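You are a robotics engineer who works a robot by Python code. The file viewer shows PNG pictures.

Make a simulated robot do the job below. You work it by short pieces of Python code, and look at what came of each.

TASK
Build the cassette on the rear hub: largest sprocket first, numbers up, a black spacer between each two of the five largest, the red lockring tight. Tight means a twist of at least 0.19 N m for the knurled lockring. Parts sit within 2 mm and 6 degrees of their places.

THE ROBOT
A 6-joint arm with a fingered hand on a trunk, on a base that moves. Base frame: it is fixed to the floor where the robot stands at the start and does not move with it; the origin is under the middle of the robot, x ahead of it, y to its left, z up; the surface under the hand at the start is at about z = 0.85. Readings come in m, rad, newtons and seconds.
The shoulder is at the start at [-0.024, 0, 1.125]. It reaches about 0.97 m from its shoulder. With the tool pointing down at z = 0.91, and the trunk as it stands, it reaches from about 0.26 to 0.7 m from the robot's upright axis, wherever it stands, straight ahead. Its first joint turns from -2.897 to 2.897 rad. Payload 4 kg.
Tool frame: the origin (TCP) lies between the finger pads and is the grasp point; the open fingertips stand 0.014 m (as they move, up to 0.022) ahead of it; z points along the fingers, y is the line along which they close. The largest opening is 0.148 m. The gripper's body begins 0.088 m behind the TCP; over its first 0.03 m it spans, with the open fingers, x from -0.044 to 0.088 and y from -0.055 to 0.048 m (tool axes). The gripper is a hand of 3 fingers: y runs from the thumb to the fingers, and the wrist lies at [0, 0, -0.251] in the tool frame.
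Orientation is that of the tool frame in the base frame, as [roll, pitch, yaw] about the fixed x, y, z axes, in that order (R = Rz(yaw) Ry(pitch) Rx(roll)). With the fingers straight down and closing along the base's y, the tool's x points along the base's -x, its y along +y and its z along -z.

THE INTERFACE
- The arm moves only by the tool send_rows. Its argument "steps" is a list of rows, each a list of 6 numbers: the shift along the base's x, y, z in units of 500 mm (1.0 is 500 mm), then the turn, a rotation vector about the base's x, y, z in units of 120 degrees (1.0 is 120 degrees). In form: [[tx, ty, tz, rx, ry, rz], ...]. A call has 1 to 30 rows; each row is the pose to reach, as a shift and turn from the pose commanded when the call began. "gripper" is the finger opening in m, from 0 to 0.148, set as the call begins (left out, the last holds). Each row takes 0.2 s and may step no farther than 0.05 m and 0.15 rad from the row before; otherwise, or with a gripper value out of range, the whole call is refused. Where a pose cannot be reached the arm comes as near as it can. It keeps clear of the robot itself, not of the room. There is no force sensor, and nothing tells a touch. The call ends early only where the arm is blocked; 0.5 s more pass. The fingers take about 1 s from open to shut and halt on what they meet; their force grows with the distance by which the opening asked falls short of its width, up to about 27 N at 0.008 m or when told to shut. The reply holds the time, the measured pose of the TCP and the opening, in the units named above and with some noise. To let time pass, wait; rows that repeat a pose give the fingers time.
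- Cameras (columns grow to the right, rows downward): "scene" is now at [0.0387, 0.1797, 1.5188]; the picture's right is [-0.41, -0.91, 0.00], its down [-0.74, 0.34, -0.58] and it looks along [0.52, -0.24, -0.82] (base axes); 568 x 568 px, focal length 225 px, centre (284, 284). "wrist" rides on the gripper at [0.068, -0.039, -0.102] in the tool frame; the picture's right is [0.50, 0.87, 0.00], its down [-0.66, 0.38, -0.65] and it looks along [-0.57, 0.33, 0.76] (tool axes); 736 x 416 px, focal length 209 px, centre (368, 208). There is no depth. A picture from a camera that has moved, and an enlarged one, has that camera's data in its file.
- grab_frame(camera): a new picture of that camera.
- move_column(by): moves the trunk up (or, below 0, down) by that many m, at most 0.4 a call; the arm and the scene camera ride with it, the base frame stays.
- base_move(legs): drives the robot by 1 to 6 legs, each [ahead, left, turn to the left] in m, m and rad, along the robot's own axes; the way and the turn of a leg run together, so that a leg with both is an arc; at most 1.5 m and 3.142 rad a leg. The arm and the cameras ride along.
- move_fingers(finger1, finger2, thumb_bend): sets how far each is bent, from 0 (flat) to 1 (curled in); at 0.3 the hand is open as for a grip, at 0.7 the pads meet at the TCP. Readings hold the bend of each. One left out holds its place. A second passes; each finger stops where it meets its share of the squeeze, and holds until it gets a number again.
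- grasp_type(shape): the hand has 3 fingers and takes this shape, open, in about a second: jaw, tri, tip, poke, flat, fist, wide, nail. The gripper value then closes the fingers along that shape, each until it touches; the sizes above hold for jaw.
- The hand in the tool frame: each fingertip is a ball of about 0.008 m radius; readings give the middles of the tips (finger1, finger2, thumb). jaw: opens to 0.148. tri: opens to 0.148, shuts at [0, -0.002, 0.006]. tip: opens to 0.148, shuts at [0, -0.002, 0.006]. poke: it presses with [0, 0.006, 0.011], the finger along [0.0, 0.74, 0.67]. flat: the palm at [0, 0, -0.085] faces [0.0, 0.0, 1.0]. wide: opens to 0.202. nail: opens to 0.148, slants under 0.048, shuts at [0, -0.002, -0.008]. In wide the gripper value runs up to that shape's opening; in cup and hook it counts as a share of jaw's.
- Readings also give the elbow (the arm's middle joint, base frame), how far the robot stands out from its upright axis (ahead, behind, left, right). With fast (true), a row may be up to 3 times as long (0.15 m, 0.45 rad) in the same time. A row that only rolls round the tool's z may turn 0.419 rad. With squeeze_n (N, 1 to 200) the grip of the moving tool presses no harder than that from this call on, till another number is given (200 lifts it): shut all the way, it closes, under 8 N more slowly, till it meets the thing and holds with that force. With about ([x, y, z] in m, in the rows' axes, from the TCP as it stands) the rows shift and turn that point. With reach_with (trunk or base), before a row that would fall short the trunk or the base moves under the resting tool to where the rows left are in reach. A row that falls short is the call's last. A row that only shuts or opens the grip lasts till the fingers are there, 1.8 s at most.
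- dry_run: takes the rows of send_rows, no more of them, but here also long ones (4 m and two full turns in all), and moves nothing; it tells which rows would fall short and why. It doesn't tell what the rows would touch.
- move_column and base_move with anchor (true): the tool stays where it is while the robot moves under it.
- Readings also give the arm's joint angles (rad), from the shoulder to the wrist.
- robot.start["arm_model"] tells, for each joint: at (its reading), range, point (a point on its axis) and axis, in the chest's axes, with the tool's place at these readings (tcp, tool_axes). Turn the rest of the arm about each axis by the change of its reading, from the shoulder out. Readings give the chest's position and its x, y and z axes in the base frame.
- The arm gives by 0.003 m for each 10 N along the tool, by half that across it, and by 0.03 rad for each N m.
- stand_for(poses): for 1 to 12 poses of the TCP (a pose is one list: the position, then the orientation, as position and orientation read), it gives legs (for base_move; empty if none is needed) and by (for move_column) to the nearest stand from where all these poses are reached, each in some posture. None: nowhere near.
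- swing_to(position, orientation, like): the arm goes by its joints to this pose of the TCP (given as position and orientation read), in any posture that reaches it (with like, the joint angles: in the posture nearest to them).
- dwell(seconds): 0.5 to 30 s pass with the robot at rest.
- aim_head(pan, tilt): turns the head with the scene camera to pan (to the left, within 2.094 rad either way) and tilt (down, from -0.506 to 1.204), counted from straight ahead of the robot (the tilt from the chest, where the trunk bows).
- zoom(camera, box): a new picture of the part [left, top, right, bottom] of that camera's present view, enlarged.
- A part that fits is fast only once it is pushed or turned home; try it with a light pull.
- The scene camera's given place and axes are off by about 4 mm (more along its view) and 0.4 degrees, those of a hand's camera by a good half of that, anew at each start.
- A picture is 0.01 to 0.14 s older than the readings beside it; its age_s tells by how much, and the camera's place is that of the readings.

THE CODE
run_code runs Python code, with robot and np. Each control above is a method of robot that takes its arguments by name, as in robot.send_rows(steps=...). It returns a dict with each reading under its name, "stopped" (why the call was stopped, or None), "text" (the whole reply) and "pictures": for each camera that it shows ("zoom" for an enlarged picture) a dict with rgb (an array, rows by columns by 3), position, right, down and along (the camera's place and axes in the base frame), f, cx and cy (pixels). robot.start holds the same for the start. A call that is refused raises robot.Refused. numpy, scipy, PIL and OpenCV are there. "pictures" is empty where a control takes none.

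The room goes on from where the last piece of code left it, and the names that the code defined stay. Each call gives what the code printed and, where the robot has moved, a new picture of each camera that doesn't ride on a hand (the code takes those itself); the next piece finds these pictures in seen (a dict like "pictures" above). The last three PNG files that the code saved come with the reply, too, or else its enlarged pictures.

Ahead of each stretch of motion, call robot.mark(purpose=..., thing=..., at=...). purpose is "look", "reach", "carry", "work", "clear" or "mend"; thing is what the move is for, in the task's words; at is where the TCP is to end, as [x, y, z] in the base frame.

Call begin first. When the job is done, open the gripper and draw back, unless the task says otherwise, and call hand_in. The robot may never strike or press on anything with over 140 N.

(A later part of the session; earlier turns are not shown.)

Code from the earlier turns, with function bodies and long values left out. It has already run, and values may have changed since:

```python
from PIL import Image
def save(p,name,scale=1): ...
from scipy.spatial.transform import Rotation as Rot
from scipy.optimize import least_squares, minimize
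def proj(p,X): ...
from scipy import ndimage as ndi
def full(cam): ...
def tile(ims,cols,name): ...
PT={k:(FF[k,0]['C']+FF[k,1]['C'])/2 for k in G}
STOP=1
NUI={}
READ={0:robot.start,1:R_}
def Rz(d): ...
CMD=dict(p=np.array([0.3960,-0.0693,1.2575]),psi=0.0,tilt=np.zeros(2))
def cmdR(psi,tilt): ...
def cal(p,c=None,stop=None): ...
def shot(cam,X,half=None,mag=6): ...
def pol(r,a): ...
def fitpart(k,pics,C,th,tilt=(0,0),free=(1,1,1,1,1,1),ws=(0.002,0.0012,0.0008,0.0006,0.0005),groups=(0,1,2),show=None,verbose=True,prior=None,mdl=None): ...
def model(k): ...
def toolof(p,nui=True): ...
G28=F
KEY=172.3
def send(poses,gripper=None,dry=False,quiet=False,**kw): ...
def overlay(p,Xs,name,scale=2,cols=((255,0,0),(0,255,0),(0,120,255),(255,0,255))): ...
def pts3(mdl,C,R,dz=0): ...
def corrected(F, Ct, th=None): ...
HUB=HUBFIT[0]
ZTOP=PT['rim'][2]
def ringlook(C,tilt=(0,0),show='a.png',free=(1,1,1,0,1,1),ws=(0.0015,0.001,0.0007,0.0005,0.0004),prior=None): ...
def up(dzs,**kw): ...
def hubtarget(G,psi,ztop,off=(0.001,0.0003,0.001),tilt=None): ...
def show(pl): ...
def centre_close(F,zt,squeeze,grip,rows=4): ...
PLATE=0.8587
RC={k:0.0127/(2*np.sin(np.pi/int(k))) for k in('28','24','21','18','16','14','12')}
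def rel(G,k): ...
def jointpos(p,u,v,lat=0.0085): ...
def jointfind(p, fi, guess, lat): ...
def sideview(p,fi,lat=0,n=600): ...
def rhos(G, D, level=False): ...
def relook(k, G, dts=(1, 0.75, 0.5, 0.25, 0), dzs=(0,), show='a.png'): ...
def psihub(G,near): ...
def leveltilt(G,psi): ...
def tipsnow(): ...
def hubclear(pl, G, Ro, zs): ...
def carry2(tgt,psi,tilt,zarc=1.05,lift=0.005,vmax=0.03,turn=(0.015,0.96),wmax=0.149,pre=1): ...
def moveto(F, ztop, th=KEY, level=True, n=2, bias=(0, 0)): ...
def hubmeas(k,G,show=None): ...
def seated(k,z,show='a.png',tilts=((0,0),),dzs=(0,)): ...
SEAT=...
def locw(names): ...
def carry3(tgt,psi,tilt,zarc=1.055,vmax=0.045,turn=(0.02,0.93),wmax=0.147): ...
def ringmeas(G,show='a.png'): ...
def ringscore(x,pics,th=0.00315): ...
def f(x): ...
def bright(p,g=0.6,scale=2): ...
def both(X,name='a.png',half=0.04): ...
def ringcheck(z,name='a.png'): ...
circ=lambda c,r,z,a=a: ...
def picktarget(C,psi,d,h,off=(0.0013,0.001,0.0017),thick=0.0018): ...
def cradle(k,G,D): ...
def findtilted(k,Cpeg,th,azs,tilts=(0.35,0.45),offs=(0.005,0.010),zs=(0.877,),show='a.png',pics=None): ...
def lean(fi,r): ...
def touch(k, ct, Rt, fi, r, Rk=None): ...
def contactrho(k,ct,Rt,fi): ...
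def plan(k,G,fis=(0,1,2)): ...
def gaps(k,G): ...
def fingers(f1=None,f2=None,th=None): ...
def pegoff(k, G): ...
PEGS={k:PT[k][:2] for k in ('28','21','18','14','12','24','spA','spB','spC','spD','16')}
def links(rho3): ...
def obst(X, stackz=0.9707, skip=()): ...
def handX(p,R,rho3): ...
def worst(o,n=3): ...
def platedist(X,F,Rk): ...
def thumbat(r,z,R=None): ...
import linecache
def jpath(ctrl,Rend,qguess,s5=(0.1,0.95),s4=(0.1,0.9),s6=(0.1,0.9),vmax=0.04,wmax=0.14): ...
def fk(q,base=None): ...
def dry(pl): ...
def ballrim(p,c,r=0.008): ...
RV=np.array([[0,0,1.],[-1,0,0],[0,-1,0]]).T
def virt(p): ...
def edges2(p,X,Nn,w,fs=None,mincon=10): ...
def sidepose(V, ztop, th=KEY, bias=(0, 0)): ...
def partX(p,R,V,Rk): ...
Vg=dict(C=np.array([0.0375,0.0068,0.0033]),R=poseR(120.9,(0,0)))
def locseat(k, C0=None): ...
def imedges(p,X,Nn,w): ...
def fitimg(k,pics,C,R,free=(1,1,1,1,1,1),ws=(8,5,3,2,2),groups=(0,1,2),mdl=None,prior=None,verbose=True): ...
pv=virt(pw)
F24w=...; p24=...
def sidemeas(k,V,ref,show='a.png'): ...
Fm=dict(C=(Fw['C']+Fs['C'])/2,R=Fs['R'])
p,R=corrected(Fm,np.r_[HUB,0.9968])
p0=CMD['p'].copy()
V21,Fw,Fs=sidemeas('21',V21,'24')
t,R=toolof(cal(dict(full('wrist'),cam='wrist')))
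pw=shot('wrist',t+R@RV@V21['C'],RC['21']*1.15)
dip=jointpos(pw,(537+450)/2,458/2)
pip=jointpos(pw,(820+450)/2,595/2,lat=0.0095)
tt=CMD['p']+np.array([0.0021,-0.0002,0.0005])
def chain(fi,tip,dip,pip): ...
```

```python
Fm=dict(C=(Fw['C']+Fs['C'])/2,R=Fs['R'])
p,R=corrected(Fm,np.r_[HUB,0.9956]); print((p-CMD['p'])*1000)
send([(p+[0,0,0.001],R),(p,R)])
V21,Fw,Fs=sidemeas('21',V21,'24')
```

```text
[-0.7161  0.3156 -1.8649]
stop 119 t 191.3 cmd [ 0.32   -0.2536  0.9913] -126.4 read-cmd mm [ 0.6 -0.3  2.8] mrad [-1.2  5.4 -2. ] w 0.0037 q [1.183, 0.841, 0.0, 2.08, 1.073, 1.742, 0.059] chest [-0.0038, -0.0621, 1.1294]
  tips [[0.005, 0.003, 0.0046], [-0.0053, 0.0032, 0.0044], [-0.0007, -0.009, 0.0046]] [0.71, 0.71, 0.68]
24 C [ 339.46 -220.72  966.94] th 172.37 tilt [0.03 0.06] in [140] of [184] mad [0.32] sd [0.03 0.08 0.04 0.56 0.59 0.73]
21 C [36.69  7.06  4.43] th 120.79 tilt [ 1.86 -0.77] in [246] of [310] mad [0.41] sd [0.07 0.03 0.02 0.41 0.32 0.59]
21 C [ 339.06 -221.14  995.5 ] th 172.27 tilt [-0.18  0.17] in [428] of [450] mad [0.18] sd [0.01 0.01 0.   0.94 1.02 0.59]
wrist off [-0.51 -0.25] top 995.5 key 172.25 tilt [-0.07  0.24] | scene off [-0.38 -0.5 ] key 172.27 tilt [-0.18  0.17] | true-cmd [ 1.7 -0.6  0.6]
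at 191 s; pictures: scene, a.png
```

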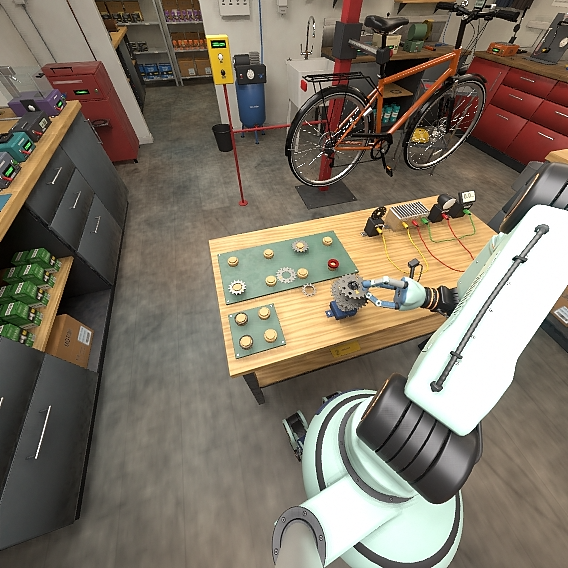

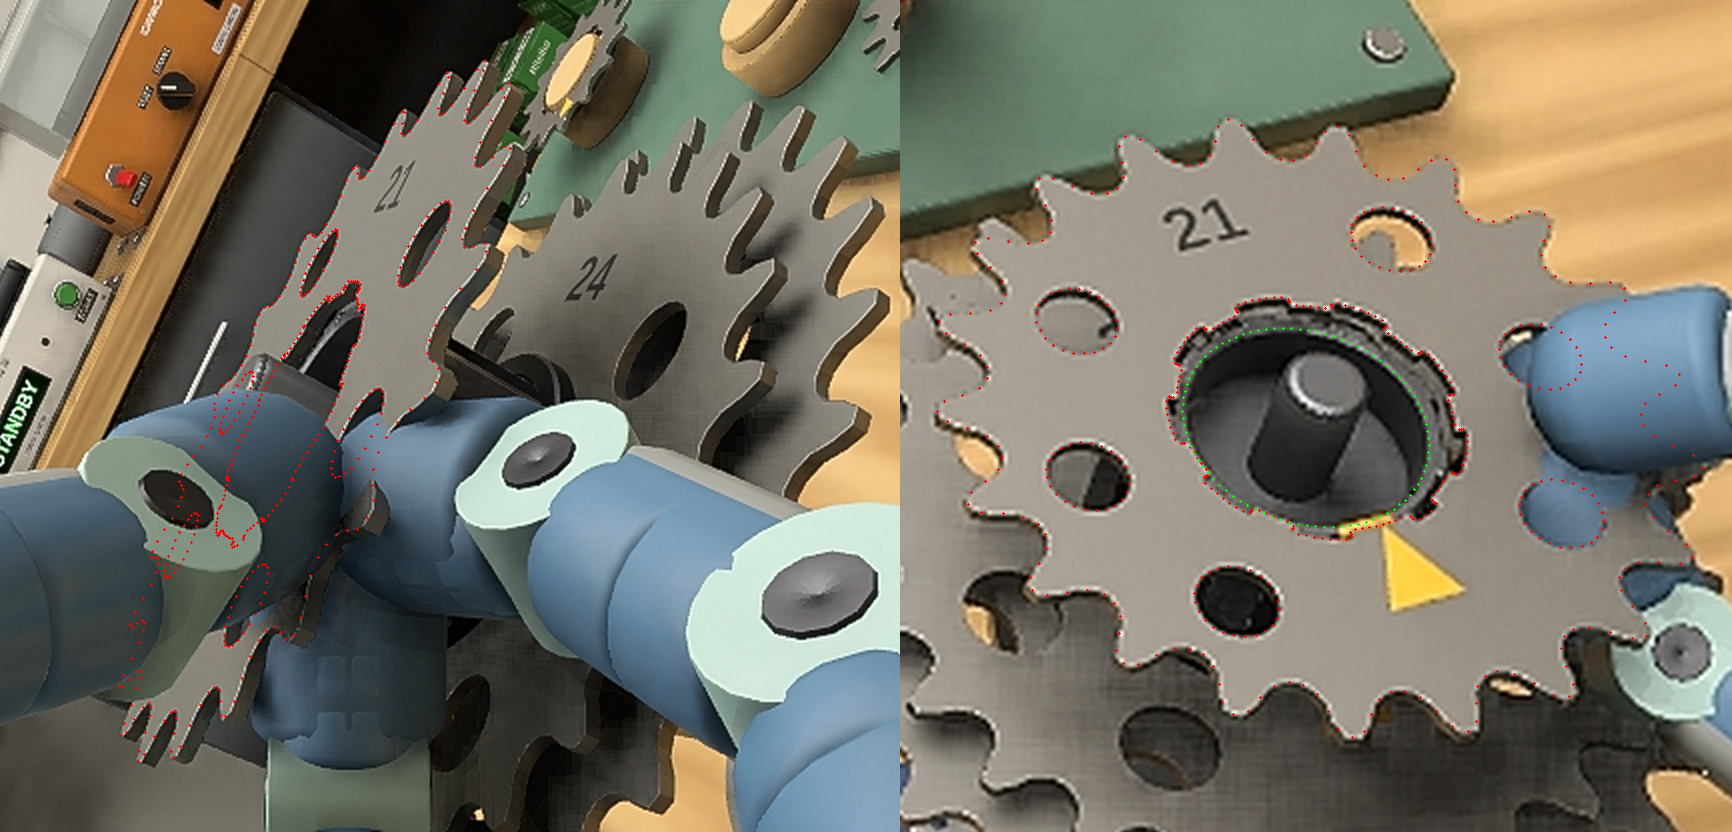

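```python
p=CMD['p']+[0.0003,0.0003,0]; R=CMD['R']
send([(p+[0,0,dz],R) for dz in(-0.0006,-0.0016,-0.0026,-0.0033)])
V21,Fw,Fs=sidemeas('21',V21,'24')
```

```text
stop 120 t 192.1 cmd [ 0.3203 -0.2533  0.988 ] -126.4 read-cmd mm [0.6 0.4 3.3] mrad [-1.2  5.4 -2. ] w 0.0037 q [1.182, 0.85, 0.0, 2.079, 1.075, 1.74, 0.054] chest [-0.0038, -0.0623, 1.1294]
  tips [[0.005, 0.003, 0.0046], [-0.0053, 0.0032, 0.0044], [-0.0007, -0.009, 0.0046]] [0.71, 0.71, 0.68]
24 C [ 338.74 -220.23  968.79] th 172.43 tilt [ 0.63 -1.12] in [125] of [174] mad [0.43] sd [0.04 0.09 0.04 0.64 0.64 0.72]
21 C [36.74  6.9   4.63] th 120.55 tilt [ 2.   -0.94] in [226] of [302] mad [0.33] sd [0.07 0.03 0.02 0.41 0.31 0.57]
21 C [ 339.68 -220.84  992.2 ] th 172.01 tilt [-0.03  0.01] in [442] of [453] mad [0.18] sd [0.01 0.01 0.   0.96 1.05 0.6 ]
wrist off [-0.03  0.32] top 992.2 key 172.01 tilt [0.16 0.23] | scene off [ 0.23 -0.19] key 172.01 tilt [-0.03  0.01] | true-cmd [ 1.7 -0.2  0.4]
at 192 s; pictures: scene, a.png
```

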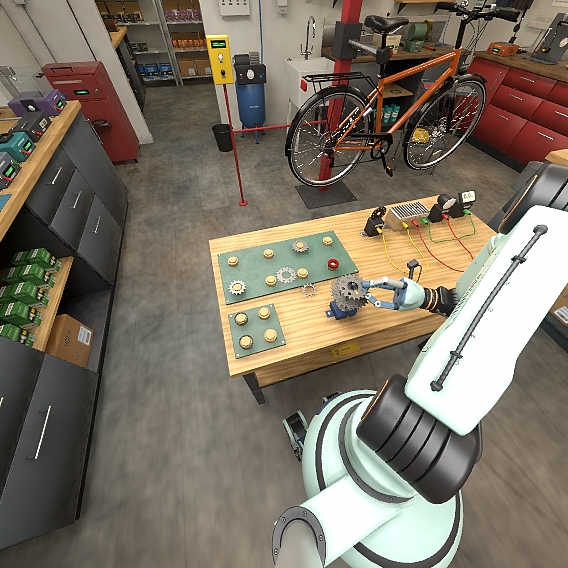

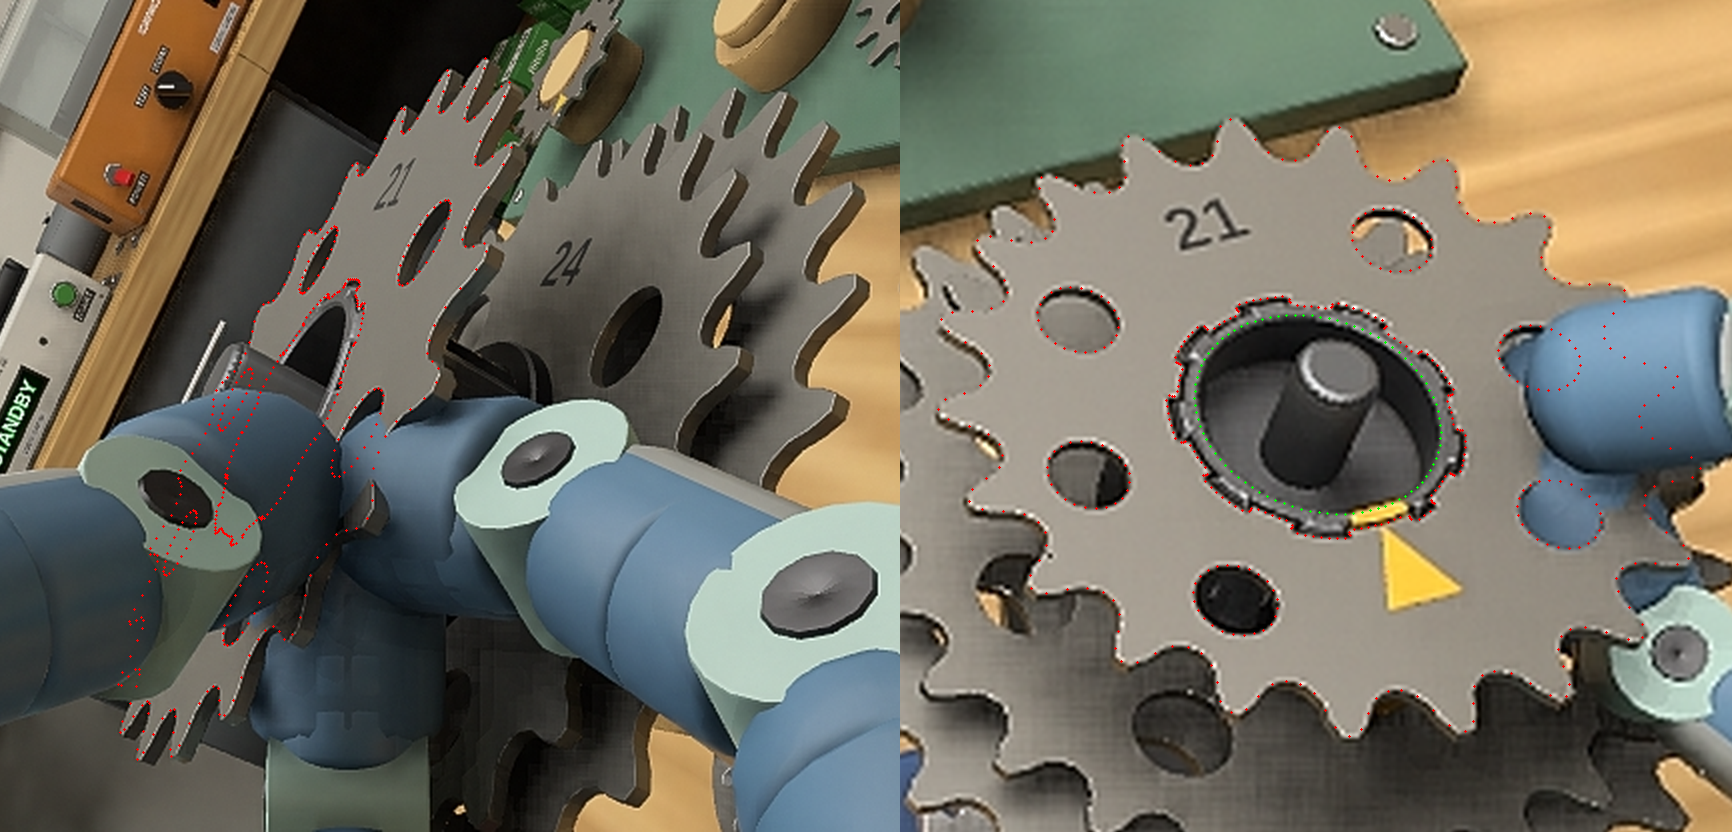

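```python
p=CMD['p'].copy(); R=CMD['R']; e=np.r_[pol(1,238),0]
robot.mark(purpose='clear',thing='21-tooth sprocket',at=[float(x) for x in p+e*0.045+[0,0,0.004]])
send([(p+e*s+[0,0,dz],R) for s,dz in((0.0005,0.0005),(0.005,0.001),(0.016,0.001),(0.030,0.002),(0.041,0.003),(0.045,0.004))],gripper=0.012)
ps=shot('scene',np.r_[HUB,0.975],0.06); pw=shot('wrist',np.r_[HUB,0.975],0.05)
X=[pts3(model('21'),np.r_[HUB,0.9724],Rz(KEY))]
overlay(ps,X,'a.png'); overlay(pw,X,'b.png')
```

```text
stop 121 t 194.3 cmd [ 0.2965 -0.2914  0.992 ] -126.4 read-cmd mm [ 1.9 -0.7  1.4] mrad [-1.2  5.4 -2. ] w 0.0111 q [1.26, 0.876, 0.0, 1.983, 1.009, 1.791, 0.105] chest [-0.0038, -0.0622, 1.1294]
  tips [[0.0113, 0.0061, 0.0057], [-0.011, 0.0058, 0.006], [0.0, -0.0128, 0.0056]] [0.67, 0.68, 0.67]
at 194 s; pictures: scene, a.png, b.png
```

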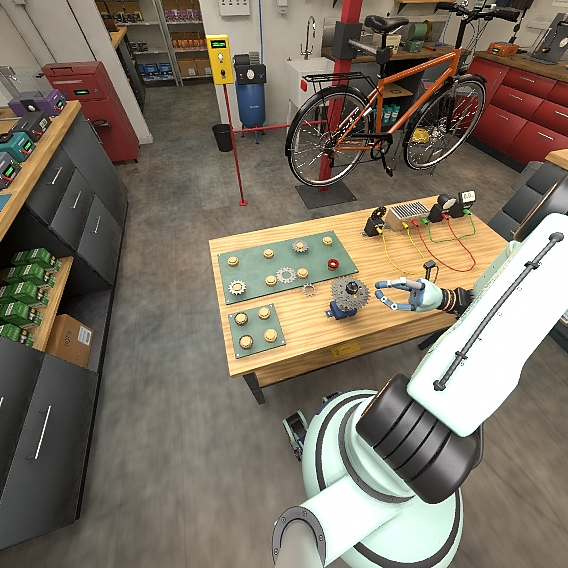

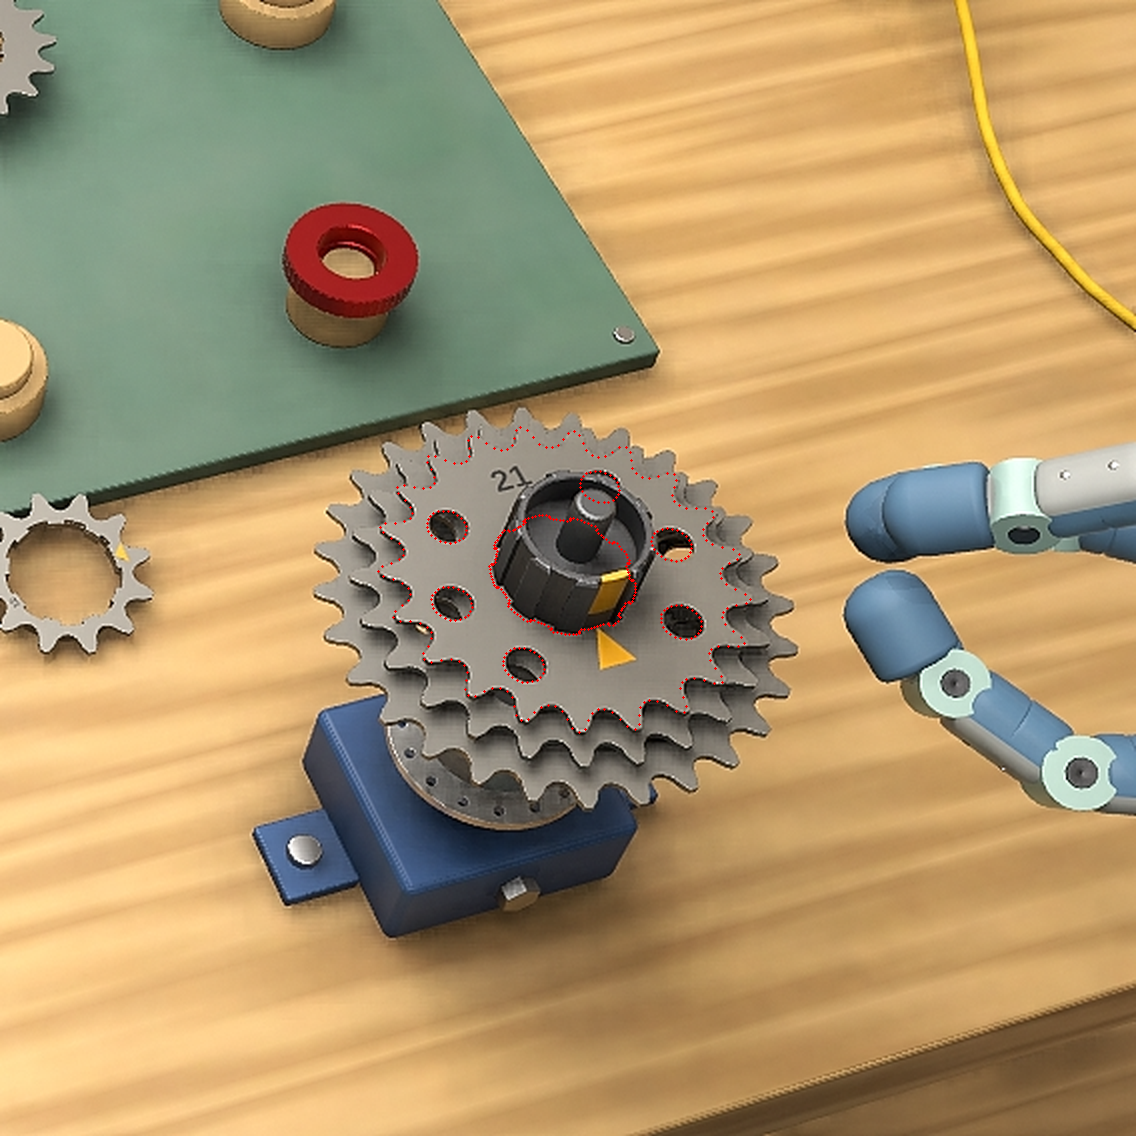

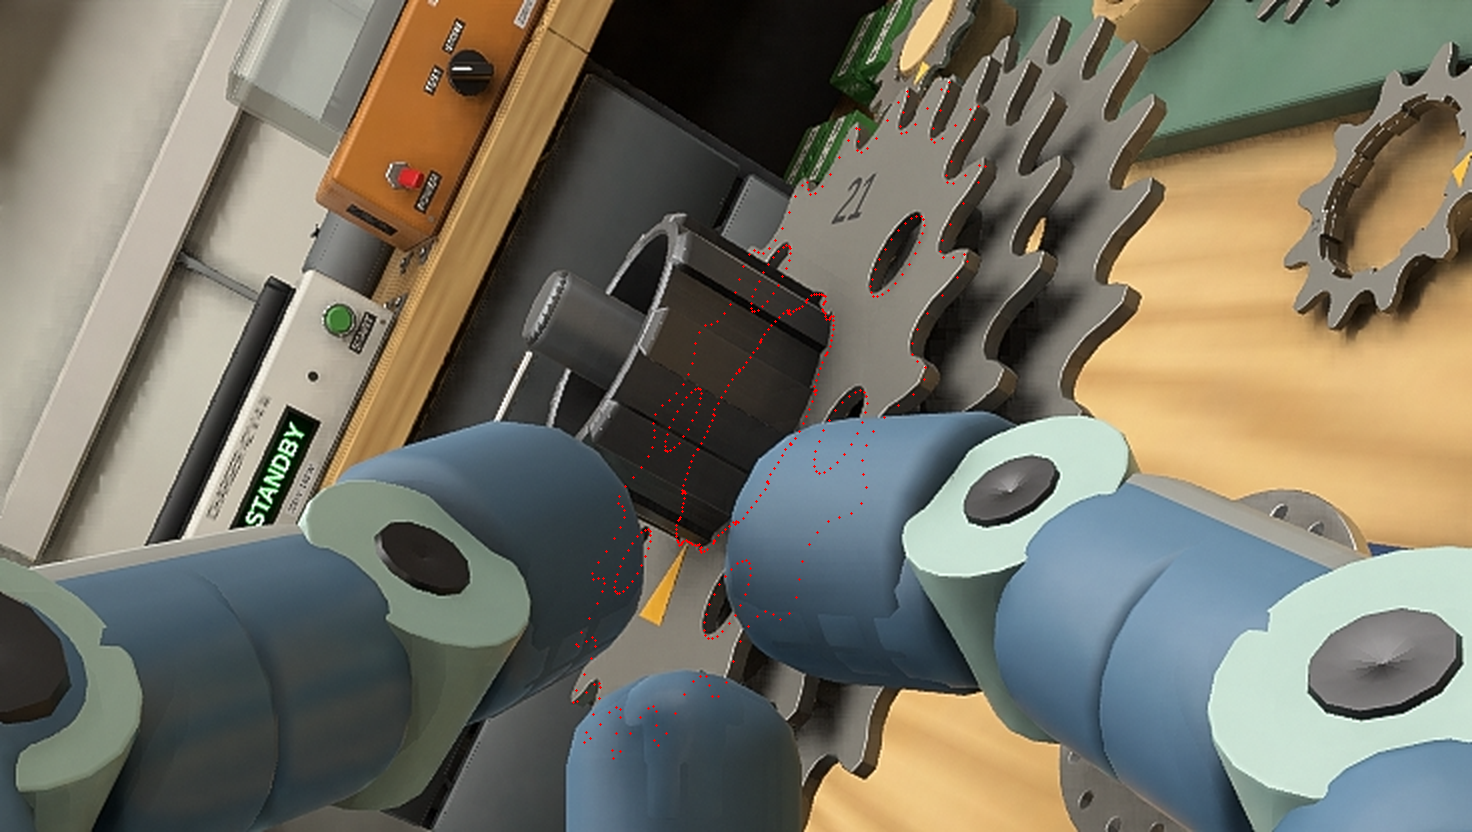

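```python
NUI.pop(('wrist',STOP),None)
Q={}
for k,z_ in(('28',0.9624),('24',0.9675),('21',0.9724)):
    Q[k]=fitimg(k,[pw],np.r_[HUB,z_],Rz(KEY),groups=(1,2),ws=(6,4,3,2,2))
    Fs=fitimg(k,[ps],np.r_[HUB,z_],Rz(KEY),groups=(1,2),ws=(3,2,2),free=(1,1,0,1,1,1))
print('steps',(Q['24']['C'][2]-Q['28']['C'][2])*1000,(Q['21']['C'][2]-Q['24']['C'][2])*1000)
SEAT['21']=dict(C=np.r_[Fs['C'][:2]+[0,0.0002],0.9725],th=Fs['th'],tilt=np.zeros(2))
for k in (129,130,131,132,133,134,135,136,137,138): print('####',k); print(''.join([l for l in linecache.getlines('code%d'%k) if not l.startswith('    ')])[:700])
```

```text
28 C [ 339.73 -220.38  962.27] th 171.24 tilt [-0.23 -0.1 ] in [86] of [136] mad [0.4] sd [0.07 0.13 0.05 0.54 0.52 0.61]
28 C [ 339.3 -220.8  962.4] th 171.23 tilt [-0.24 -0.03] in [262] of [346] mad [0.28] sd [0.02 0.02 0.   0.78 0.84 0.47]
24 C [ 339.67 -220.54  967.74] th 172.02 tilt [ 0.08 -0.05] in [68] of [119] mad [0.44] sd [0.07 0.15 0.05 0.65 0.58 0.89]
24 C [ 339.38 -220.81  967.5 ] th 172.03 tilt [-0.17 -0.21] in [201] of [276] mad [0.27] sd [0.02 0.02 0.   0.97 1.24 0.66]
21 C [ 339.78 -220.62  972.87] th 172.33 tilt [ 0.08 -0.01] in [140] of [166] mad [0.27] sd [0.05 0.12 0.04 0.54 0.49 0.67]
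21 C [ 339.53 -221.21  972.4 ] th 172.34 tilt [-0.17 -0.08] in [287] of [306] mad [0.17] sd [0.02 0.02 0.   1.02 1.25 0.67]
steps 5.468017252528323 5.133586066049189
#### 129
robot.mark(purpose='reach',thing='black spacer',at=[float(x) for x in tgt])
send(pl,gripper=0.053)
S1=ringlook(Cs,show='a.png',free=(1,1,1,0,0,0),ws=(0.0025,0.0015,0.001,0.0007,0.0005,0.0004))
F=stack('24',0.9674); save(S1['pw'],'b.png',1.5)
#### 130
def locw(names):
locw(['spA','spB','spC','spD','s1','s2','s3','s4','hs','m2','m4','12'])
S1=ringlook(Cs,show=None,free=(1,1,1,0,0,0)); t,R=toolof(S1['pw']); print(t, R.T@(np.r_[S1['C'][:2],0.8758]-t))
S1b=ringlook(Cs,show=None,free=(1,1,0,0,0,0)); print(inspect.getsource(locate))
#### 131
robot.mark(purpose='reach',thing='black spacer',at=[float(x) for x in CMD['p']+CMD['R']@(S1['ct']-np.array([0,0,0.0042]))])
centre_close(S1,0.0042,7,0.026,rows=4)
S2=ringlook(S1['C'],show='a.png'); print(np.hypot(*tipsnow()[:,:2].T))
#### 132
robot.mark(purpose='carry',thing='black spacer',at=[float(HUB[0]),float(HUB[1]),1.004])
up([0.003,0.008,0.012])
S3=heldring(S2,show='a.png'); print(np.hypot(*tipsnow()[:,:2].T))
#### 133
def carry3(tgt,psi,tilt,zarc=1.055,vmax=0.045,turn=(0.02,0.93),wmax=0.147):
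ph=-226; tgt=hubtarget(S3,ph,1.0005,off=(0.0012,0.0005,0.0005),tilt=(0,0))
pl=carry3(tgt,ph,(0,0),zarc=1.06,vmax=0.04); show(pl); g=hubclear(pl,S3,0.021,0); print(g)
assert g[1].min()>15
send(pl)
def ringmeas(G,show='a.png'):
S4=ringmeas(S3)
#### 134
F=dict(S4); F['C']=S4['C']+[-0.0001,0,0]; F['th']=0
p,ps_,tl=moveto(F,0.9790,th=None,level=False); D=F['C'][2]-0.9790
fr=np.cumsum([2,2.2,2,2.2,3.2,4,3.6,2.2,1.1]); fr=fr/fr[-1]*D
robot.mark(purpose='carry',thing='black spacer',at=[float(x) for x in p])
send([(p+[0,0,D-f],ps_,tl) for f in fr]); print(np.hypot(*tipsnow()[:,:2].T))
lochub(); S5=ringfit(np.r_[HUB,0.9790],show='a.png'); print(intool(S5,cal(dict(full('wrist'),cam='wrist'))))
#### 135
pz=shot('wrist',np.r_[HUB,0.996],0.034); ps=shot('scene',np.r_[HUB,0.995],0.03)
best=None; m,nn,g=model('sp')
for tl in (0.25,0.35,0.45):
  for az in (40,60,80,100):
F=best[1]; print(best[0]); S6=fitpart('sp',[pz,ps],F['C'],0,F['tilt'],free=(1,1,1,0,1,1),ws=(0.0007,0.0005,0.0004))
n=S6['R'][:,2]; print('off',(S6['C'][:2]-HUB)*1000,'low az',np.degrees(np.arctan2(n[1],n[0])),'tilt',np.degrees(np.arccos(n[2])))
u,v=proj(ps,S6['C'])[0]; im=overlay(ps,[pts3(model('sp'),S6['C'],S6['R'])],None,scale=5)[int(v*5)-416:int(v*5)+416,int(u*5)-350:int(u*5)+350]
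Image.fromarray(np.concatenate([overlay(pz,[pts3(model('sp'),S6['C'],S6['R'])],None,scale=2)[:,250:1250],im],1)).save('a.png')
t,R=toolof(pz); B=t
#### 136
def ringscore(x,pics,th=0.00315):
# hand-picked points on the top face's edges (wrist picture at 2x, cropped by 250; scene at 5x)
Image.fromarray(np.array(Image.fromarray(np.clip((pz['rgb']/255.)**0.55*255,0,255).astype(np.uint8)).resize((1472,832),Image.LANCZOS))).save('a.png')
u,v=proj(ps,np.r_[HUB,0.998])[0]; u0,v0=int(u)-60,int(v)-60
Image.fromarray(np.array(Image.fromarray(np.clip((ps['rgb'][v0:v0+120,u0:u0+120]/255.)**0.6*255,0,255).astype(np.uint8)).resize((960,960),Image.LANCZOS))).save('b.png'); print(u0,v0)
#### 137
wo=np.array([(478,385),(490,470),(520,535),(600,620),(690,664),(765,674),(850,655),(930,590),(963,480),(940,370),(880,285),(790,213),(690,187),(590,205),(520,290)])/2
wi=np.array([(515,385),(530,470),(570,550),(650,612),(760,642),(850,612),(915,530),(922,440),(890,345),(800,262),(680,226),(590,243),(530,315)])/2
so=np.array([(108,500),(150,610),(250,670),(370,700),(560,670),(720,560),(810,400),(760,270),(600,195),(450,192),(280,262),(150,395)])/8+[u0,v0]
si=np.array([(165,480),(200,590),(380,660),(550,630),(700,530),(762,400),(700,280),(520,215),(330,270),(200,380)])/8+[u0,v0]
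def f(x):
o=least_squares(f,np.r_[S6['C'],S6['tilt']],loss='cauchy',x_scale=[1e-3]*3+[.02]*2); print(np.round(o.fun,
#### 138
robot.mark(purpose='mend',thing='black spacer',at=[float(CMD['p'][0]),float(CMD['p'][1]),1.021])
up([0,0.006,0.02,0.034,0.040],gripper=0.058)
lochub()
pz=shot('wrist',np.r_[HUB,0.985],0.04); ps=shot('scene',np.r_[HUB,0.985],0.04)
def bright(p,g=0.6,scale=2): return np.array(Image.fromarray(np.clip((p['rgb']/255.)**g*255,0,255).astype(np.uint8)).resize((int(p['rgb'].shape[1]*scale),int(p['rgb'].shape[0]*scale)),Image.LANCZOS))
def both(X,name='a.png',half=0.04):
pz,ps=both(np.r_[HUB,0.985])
at 194 s; pictures: none, as the robot has not moved
```

```python
print('G28 ct',np.round(G28['ct']*1000,2),'tilt',np.round(np.degrees(G28['Rt'][:2,2]),2), READ[4]['fingertips'])
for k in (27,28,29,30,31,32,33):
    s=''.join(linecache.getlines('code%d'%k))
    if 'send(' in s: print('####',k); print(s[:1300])
names=[n for n,v in globals().items() if isinstance(v,dict) and 'ct' in v and 'pw' in v]
for n in names:
    v=globals()[n]; print(n,v['pw'].get('stop'),np.round(v['ct']*1000,2),np.round(np.degrees(v['Rt'][:2,2]),1))
save(G28['pw'],'a.png',2)
```

```text
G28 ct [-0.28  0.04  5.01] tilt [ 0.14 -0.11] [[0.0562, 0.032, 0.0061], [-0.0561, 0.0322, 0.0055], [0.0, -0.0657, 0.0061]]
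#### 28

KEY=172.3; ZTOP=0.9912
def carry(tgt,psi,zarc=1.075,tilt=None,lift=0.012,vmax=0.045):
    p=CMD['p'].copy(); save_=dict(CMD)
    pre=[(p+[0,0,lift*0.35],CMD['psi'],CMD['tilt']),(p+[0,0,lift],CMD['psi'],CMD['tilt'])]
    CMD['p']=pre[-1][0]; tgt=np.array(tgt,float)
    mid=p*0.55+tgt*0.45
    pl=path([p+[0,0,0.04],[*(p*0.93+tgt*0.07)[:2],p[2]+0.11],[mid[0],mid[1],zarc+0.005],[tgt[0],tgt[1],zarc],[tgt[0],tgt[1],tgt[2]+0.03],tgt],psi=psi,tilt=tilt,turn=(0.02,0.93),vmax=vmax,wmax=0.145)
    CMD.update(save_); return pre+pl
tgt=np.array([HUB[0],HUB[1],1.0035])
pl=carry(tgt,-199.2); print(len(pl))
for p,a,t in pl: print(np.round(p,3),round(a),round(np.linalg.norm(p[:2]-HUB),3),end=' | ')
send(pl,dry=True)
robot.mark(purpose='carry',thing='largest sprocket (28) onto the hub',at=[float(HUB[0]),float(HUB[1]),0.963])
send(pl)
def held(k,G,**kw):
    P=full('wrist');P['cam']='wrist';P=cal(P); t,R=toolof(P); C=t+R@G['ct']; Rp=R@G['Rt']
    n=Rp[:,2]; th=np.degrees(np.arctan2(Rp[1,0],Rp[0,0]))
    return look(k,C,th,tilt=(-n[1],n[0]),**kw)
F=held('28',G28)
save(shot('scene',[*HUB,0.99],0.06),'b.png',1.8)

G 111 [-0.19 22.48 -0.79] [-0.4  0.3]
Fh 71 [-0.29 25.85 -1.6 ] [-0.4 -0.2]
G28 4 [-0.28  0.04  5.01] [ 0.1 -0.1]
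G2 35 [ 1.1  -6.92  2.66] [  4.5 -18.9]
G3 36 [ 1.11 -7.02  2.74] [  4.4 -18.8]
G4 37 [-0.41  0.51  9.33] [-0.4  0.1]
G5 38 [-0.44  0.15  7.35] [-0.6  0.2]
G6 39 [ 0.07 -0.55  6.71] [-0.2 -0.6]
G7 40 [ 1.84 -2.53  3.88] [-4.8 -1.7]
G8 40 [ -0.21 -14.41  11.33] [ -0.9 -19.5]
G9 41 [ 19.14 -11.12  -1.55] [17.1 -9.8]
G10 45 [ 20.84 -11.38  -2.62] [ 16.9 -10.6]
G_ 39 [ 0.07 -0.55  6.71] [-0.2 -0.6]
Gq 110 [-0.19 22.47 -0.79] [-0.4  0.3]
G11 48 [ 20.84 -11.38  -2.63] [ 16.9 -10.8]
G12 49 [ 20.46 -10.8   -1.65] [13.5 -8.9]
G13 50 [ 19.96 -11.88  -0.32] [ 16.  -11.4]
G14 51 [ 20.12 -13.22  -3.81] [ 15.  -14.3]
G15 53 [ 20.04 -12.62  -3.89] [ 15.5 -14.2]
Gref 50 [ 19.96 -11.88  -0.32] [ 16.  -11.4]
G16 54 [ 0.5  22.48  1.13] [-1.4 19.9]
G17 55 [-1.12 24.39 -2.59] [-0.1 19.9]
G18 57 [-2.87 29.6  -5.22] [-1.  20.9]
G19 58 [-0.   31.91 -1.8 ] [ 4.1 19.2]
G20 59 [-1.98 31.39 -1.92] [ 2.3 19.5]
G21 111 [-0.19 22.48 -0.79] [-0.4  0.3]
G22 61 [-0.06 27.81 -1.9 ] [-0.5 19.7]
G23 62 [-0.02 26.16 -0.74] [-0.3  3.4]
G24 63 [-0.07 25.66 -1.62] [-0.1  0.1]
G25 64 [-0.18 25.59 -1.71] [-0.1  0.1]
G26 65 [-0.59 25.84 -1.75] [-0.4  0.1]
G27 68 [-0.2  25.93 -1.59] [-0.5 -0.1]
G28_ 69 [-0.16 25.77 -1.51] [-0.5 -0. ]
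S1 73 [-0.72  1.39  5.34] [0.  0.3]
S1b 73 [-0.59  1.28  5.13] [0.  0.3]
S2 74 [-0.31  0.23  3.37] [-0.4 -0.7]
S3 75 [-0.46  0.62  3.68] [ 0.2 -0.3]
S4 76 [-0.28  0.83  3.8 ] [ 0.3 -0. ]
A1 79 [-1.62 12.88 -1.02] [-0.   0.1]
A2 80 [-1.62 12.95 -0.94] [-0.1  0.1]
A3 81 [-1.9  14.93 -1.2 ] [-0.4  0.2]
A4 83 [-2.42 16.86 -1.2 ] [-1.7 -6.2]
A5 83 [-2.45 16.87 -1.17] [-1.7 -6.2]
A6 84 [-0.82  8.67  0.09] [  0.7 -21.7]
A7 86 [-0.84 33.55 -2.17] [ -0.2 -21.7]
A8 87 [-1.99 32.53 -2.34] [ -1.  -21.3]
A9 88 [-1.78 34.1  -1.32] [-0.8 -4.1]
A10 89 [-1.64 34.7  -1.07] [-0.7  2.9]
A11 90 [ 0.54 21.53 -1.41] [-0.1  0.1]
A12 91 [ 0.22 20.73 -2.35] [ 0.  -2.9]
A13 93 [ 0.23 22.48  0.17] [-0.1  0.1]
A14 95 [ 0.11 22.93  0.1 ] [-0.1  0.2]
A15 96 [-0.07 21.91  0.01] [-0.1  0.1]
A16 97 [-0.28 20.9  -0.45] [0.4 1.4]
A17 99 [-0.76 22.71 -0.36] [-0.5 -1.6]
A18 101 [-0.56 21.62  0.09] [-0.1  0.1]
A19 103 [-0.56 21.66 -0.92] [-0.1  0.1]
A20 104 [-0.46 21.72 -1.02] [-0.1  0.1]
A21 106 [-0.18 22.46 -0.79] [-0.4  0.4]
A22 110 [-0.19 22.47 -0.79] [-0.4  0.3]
at 194 s; pictures: a.png
```

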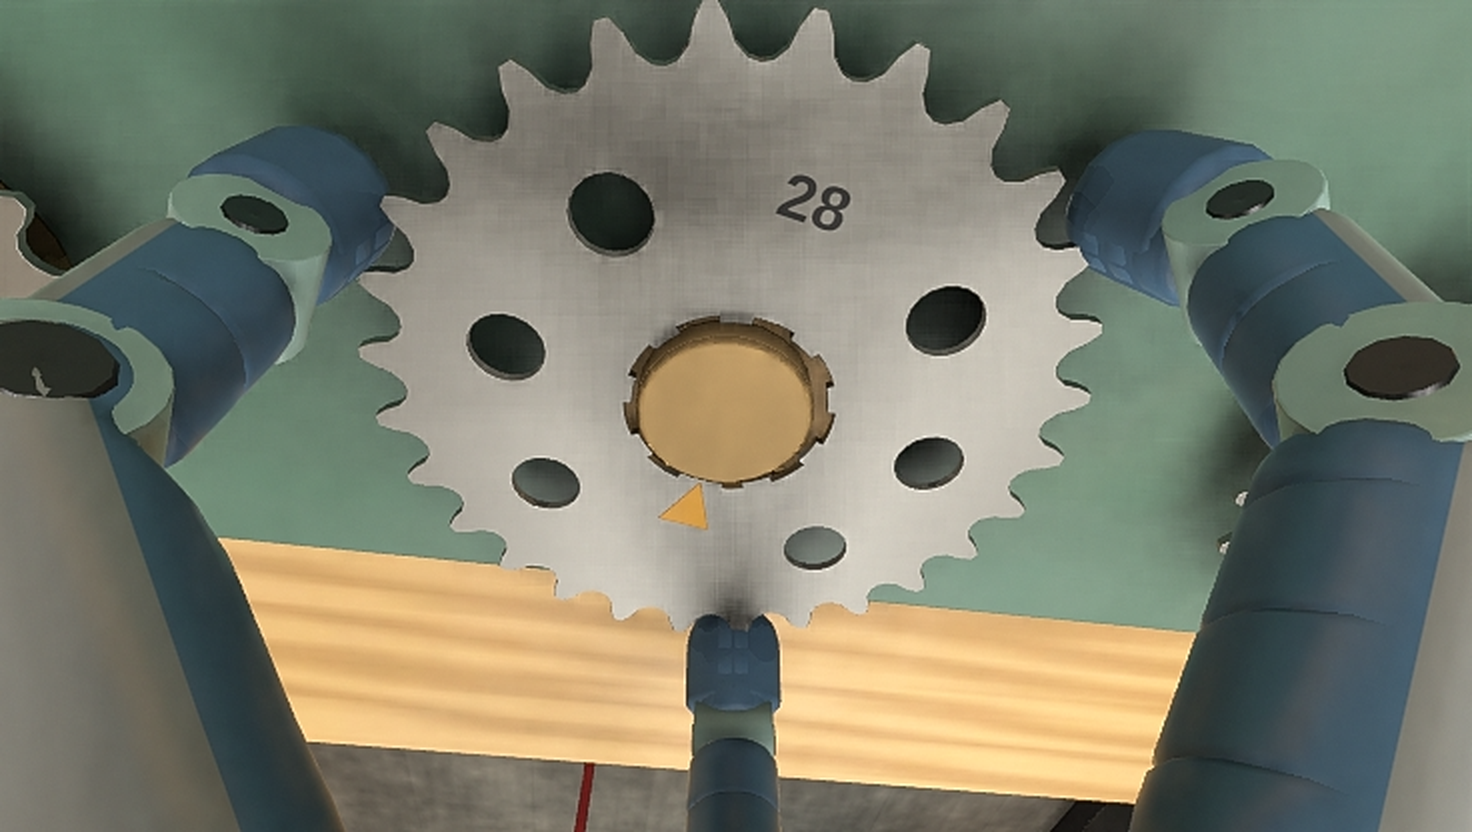

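```python
def obst(X,stackz=0.9725,skip=()):
    def cyl(c,r,z): 
        dr=np.linalg.norm(X[:,:2]-c,axis=1)-r; dz=X[:,2]-z
        return (np.where((dr>0)&(dz>0),np.hypot(dr,dz),np.maximum(dr,dz))-X[:,3]).min()
    o={'hub':min([cyl(HUB,RC[k]+0.0025,v['C'][2]) for k,v in SEAT.items()]+[cyl(HUB,0.0174,ZTOP),cyl(HUB,0.005,1.002)]),'plate':(X[:,2]-X[:,3]).min()-PLATE,'lock':cyl(np.array([0.5063,-0.2838]),0.022,0.888)}
    for k,c in PEGS.items(): o['p'+k]=min(cyl(c,0.0195,0.8727),cyl(c,0.0146,0.8786))
    o['s14']=cyl(PEGS['14'],0.0315,0.878); o['s16']=cyl(PEGS['16'],0.0355,0.8746)
    return {k:round(float(v)*1000,1) for k,v in o.items() if k not in skip}
Cs=np.r_[PT['spA'][:2],0.8758]; ps=shot('scene',Cs,0.03); F=fitpart('sp',[ps],Cs,0,(0,0),free=(1,1,0,0,0,0),groups=(1,),ws=(0.002,0.001,0.0008)); Cs=F['C']
PSI=-110; tgt=np.r_[Cs[:2]-[0.0013,0.0007],0.8790]; c0=CMD['p']
pl,Ps,Rs,QS=jpath([c0+[-0.005,0,0.05],[0.31,-0.24,1.07],[0.37,-0.10,1.06],[0.43,0.06,1.0],tgt+[0,0,0.06],tgt+[0,0,0.02],tgt],cmdR(PSI,(0,0)),[-0.4,0.3,0,2.1,0,0.6,0.7],s5=(0.03,0.8),s4=(0.03,0.7),s6=(0.1,0.85),vmax=0.045,wmax=0.145)
for i in range(0,201,14): print(np.round(Ps[i],3),np.round(Rs[i][:,2],2),np.round(QS[i],2),worst(obst(handX(Ps[i],Rs[i],[.0345]*3)),1)[0])
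pl[-1]=(tgt,PSI,np.zeros(2)); print(len(pl),dry(pl),[np.round(p[0],3) for p in pl[-4:]])
```

```text
sp C [439.79  98.41 875.8 ] th 0.0 tilt deg [0. 0.] sd [0.02 0.03 0.   0.   0.   0.  ]
    [(1, 102, 120, -0.091, 0.137)]
[ 0.296 -0.291  0.992] [ 0.62  0.78 -0.01] [1.27 0.88 0.   1.98 1.   1.79 0.1 ] ('hub', 14.5)
[ 0.296 -0.283  1.032] [ 0.58  0.8  -0.13] [1.26 0.71 0.   2.04 0.96 1.76 0.1 ] ('hub', 42.0)
[ 0.304 -0.259  1.053] [ 0.45  0.84 -0.32] [1.18 0.53 0.   2.05 0.87 1.67 0.12] ('hub', 50.9)
[ 0.318 -0.224  1.062] [ 0.24  0.82 -0.53] [1.02 0.37 0.   2.05 0.76 1.55 0.17] ('hub', 41.5)
[ 0.335 -0.182  1.064] [ 0.03  0.71 -0.71] [0.8  0.24 0.   2.05 0.62 1.43 0.23] ('hub', 45.9)
[ 0.355 -0.133  1.059] [-0.12  0.52 -0.84] [0.53 0.15 0.   2.06 0.48 1.29 0.31] ('hub', 53.4)
[ 0.376 -0.082  1.048] [-0.18  0.33 -0.93] [0.26 0.1  0.   2.06 0.34 1.14 0.39] ('hub', 77.9)
[ 0.396 -0.029  1.032] [-0.15  0.17 -0.97] [0.02 0.11 0.   2.07 0.2  1.   0.47] ('hub', 106.7)
[0.414 0.018 1.012] [-0.07  0.07 -1.  ] [-0.17  0.14  0.    2.07  0.08  0.86  0.55] ('pspB', 118.6)
[0.426 0.053 0.991] [ 0.01  0.02 -1.  ] [-0.29  0.18  0.    2.09 -0.03  0.73  0.63] ('pspB', 97.3)
[0.433 0.076 0.97 ] [ 0.07  0.01 -1.  ] [-0.35  0.23  0.    2.1  -0.1   0.62  0.7 ] ('pspB', 77.4)
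[0.436 0.088 0.948] [ 0.09  0.03 -1.  ] [-0.37  0.28  0.    2.12 -0.1   0.54  0.76] ('pspA', 56.5)
[0.438 0.094 0.927] [ 0.07  0.03 -1.  ] [-0.38  0.33  0.    2.1  -0.1   0.51  0.8 ] ('pspA', 37.1)
[0.438 0.097 0.906] [ 0.04  0.02 -1.  ] [-0.38  0.4   0.    2.07 -0.1   0.51  0.81] ('pspA', 20.8)
[0.438 0.098 0.885] [ 0.01  0.   -1.  ] [-0.38  0.46  0.    2.05 -0.1   0.51  0.81] ('pspA', 7.1)
22 every row is in reach [array([0.435, 0.081, 0.961]), array([0.438, 0.096, 0.92 ]), array([0.438, 0.098, 0.892]), array([0.438, 0.098, 0.879])]
at 194 s; pictures: scene, 1611_zoom.png
```

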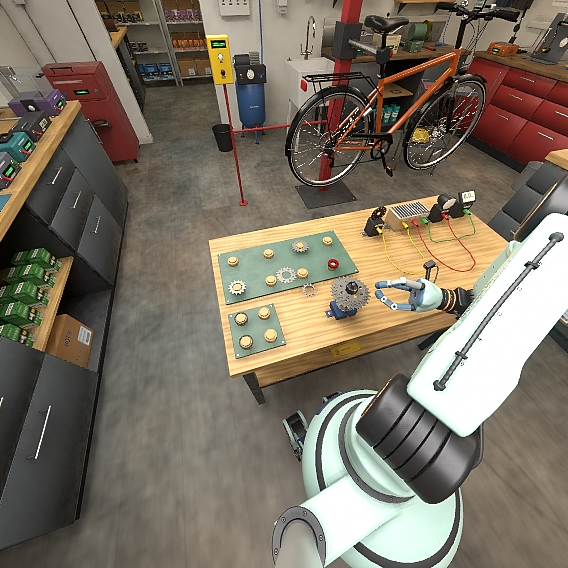

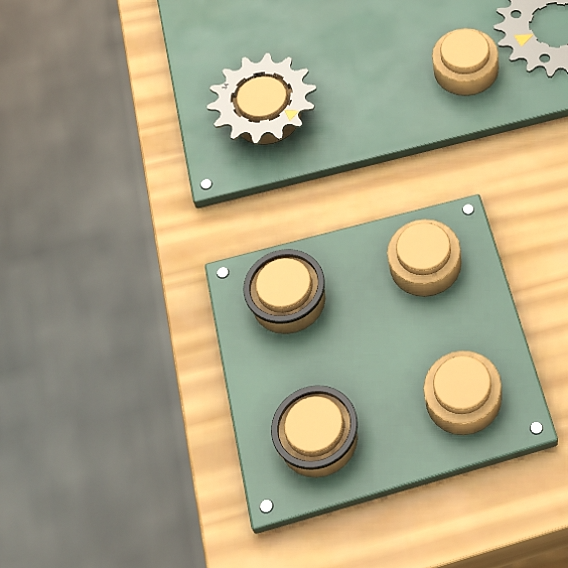

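```python
pl2=pl[:-2]+[(tgt+[0,0,0.018],PSI,np.zeros(2)),(tgt+[0,0,0.005],PSI,np.zeros(2)),(tgt,PSI,np.zeros(2))]
robot.mark(purpose='reach',thing='black spacer',at=[float(x) for x in tgt])
send(pl2,gripper=0.053)
S1=ringlook(Cs,show='a.png',free=(1,1,1,0,0,0),ws=(0.0025,0.0015,0.001,0.0007,0.0005,0.0004))
```

```text
stop 122 t 199.2 cmd [0.4385 0.0977 0.879 ] -110.0 read-cmd mm [ 0.9 -0.   0.8] mrad [-4.3 -0.1 -2.7] w 0.0523 q [-0.384, 0.471, 0.0, 2.033, -0.11, 0.517, 0.822] chest [-0.0037, -0.0621, 1.1294]
  tips [[0.0294, 0.0174, 0.0059], [-0.0296, 0.0165, 0.0062], [0.0002, -0.0344, 0.0066]] [0.56, 0.56, 0.56]
sp C [439.43  97.9  875.78] th 0.0 tilt deg [0. 0.] sd [0.01 0.02 0.02 0.   0.   0.  ]
    [(0, 82, 120, 0.011, 0.029), (1, 83, 120, 0.013, 0.025)]
  in tool: c mm [ 0.39 -0.1   4.81] tilt [-0.2   0.23]
at 199 s; pictures: scene, a.png
```

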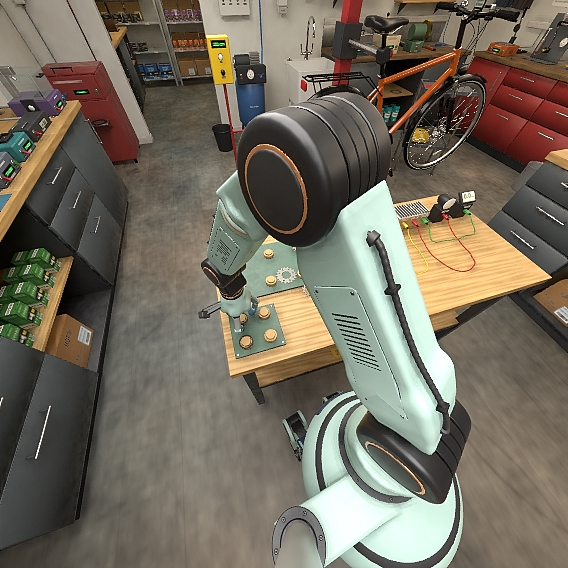

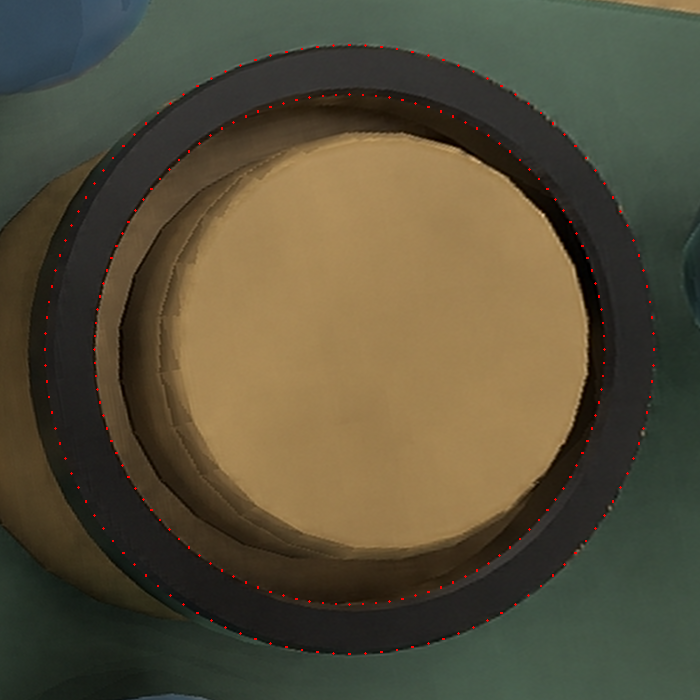

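```python
centre_close(S1,0.0042,7,0.026,rows=4)
S2=ringlook(S1['C'],show='a.png'); print(np.hypot(*tipsnow()[:,:2].T))
ph=-110; tgt=hubtarget(S2,ph,1.0005,off=(0.0012,0.0,0.0012),tilt=(0,0))
sv=dict(CMD); p0=CMD['p'].copy(); pre=[(p0+[0,0,dz],ph,np.zeros(2)) for dz in(0.003,0.010)]; CMD['p']=pre[-1][0]
pl=pre+carry3(tgt,ph,(0,0),zarc=1.06,vmax=0.04); CMD.update(sv); show(pl); print(hubclear(pl,S2,0.021,0))
```

```text
shift [ 0.04  0.4  -0.61]
stop 123 t 200.6 cmd [0.4385 0.0981 0.8784] -110.0 read-cmd mm [0.2 0.2 2.4] mrad [-4.3 -0.1 -2.7] w 0.0373 q [-0.384, 0.473, 0.0, 2.037, -0.11, 0.513, 0.822] chest [-0.004, -0.062, 1.1294]
  tips [[0.0228, 0.0119, 0.005], [-0.0219, 0.0104, 0.0053], [-0.0004, -0.023, 0.0051]] [0.61, 0.61, 0.61]
sp C [439.84  94.71 871.07] th 0.0 tilt deg [-0.81  5.02] sd [0.02 0.05 0.08 0.   1.56 2.06]
    [(0, 36, 120, -0.005, 0.098), (1, 18, 120, -0.016, 0.164)]
  in tool: c mm [-3.53  1.89  8.56] tilt [2.31 4.59]
[0.0257 0.0242 0.023 ]
16 0.439 0.098 0.881 -110 r0.334 | 0.439 0.098 0.888 -110 r0.334 | 0.438 0.097 0.903 -110 r0.333 | 0.436 0.091 0.930 -110 r0.327 | 0.431 0.076 0.964 -110 r0.311 | 0.424 0.054 0.993 -110 r0.287 | 0.415 0.026 1.016 -110 r0.258 | 0.406 -0.005 1.034 -110 r0.226 | 0.395 -0.038 1.047 -110 r0.191 | 0.384 -0.072 1.055 -110 r0.155 | 0.373 -0.108 1.059 -110 r0.118 | 0.361 -0.143 1.060 -110 r0.081 | 0.350 -0.178 1.056 -110 r0.044 | 0.340 -0.210 1.042 -110 r0.010 | 0.338 -0.217 1.019 -110 r0.004 | 0.338 -0.217 1.008 -110 r0.004
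(array([286., 286., 285., 278., 262., 239., 210., 180., 148., 116.,  85.,  58.,  40.,  26.,   3.,  -6.]), array([ 292.,  292.,  291.,  285.,  269.,  245.,  217.,  185.,  153.,  120.,   88.,   59.,   41., 1000., 1000., 1000.]))
at 201 s; pictures: scene, a.png
```

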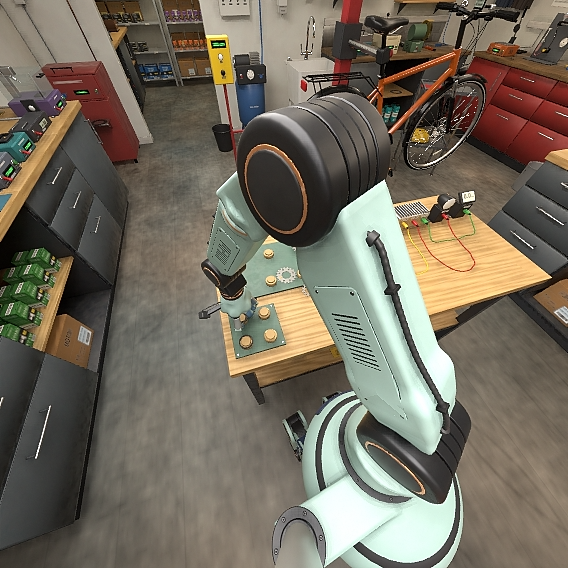

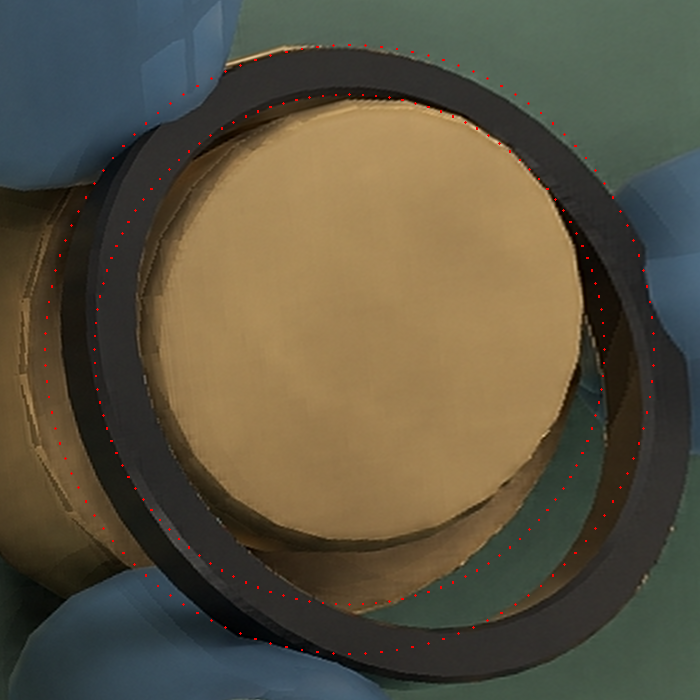

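```python
robot.mark(purpose='mend',thing='black spacer (tipped in the grip)',at=[float(x) for x in CMD['p']])
up([0,0],gripper=0.053)
S1=ringlook(Cs+[-0.001,-0.001,0],show='a.png',free=(1,1,1,0,1,1),ws=(0.003,0.002,0.0015,0.001,0.0007,0.0005,0.0004))
```

```text
stop 124 t 201.8 cmd [0.4385 0.0981 0.8784] -110.0 read-cmd mm [ 0.9 -0.4  2.1] mrad [-4.3 -0.1 -2.7] w 0.0541 q [-0.384, 0.473, 0.0, 2.035, -0.11, 0.513, 0.822] chest [-0.0037, -0.0621, 1.1294]
  tips [[0.03, 0.0175, 0.0063], [-0.0289, 0.017, 0.0059], [0.0005, -0.0343, 0.0056]] [0.56, 0.56, 0.55]
sp C [440.06  98.98 876.47] th 0.0 tilt deg [0.18 0.04] sd [0.01 0.03 0.04 0.   0.91 0.9 ]
    [(0, 77, 120, 0.01, 0.031), (1, 82, 120, 0.01, 0.023)]
  in tool: c mm [1.84 0.71 3.9 ] tilt [-0.36  0.29]
at 202 s; pictures: scene, a.png
```

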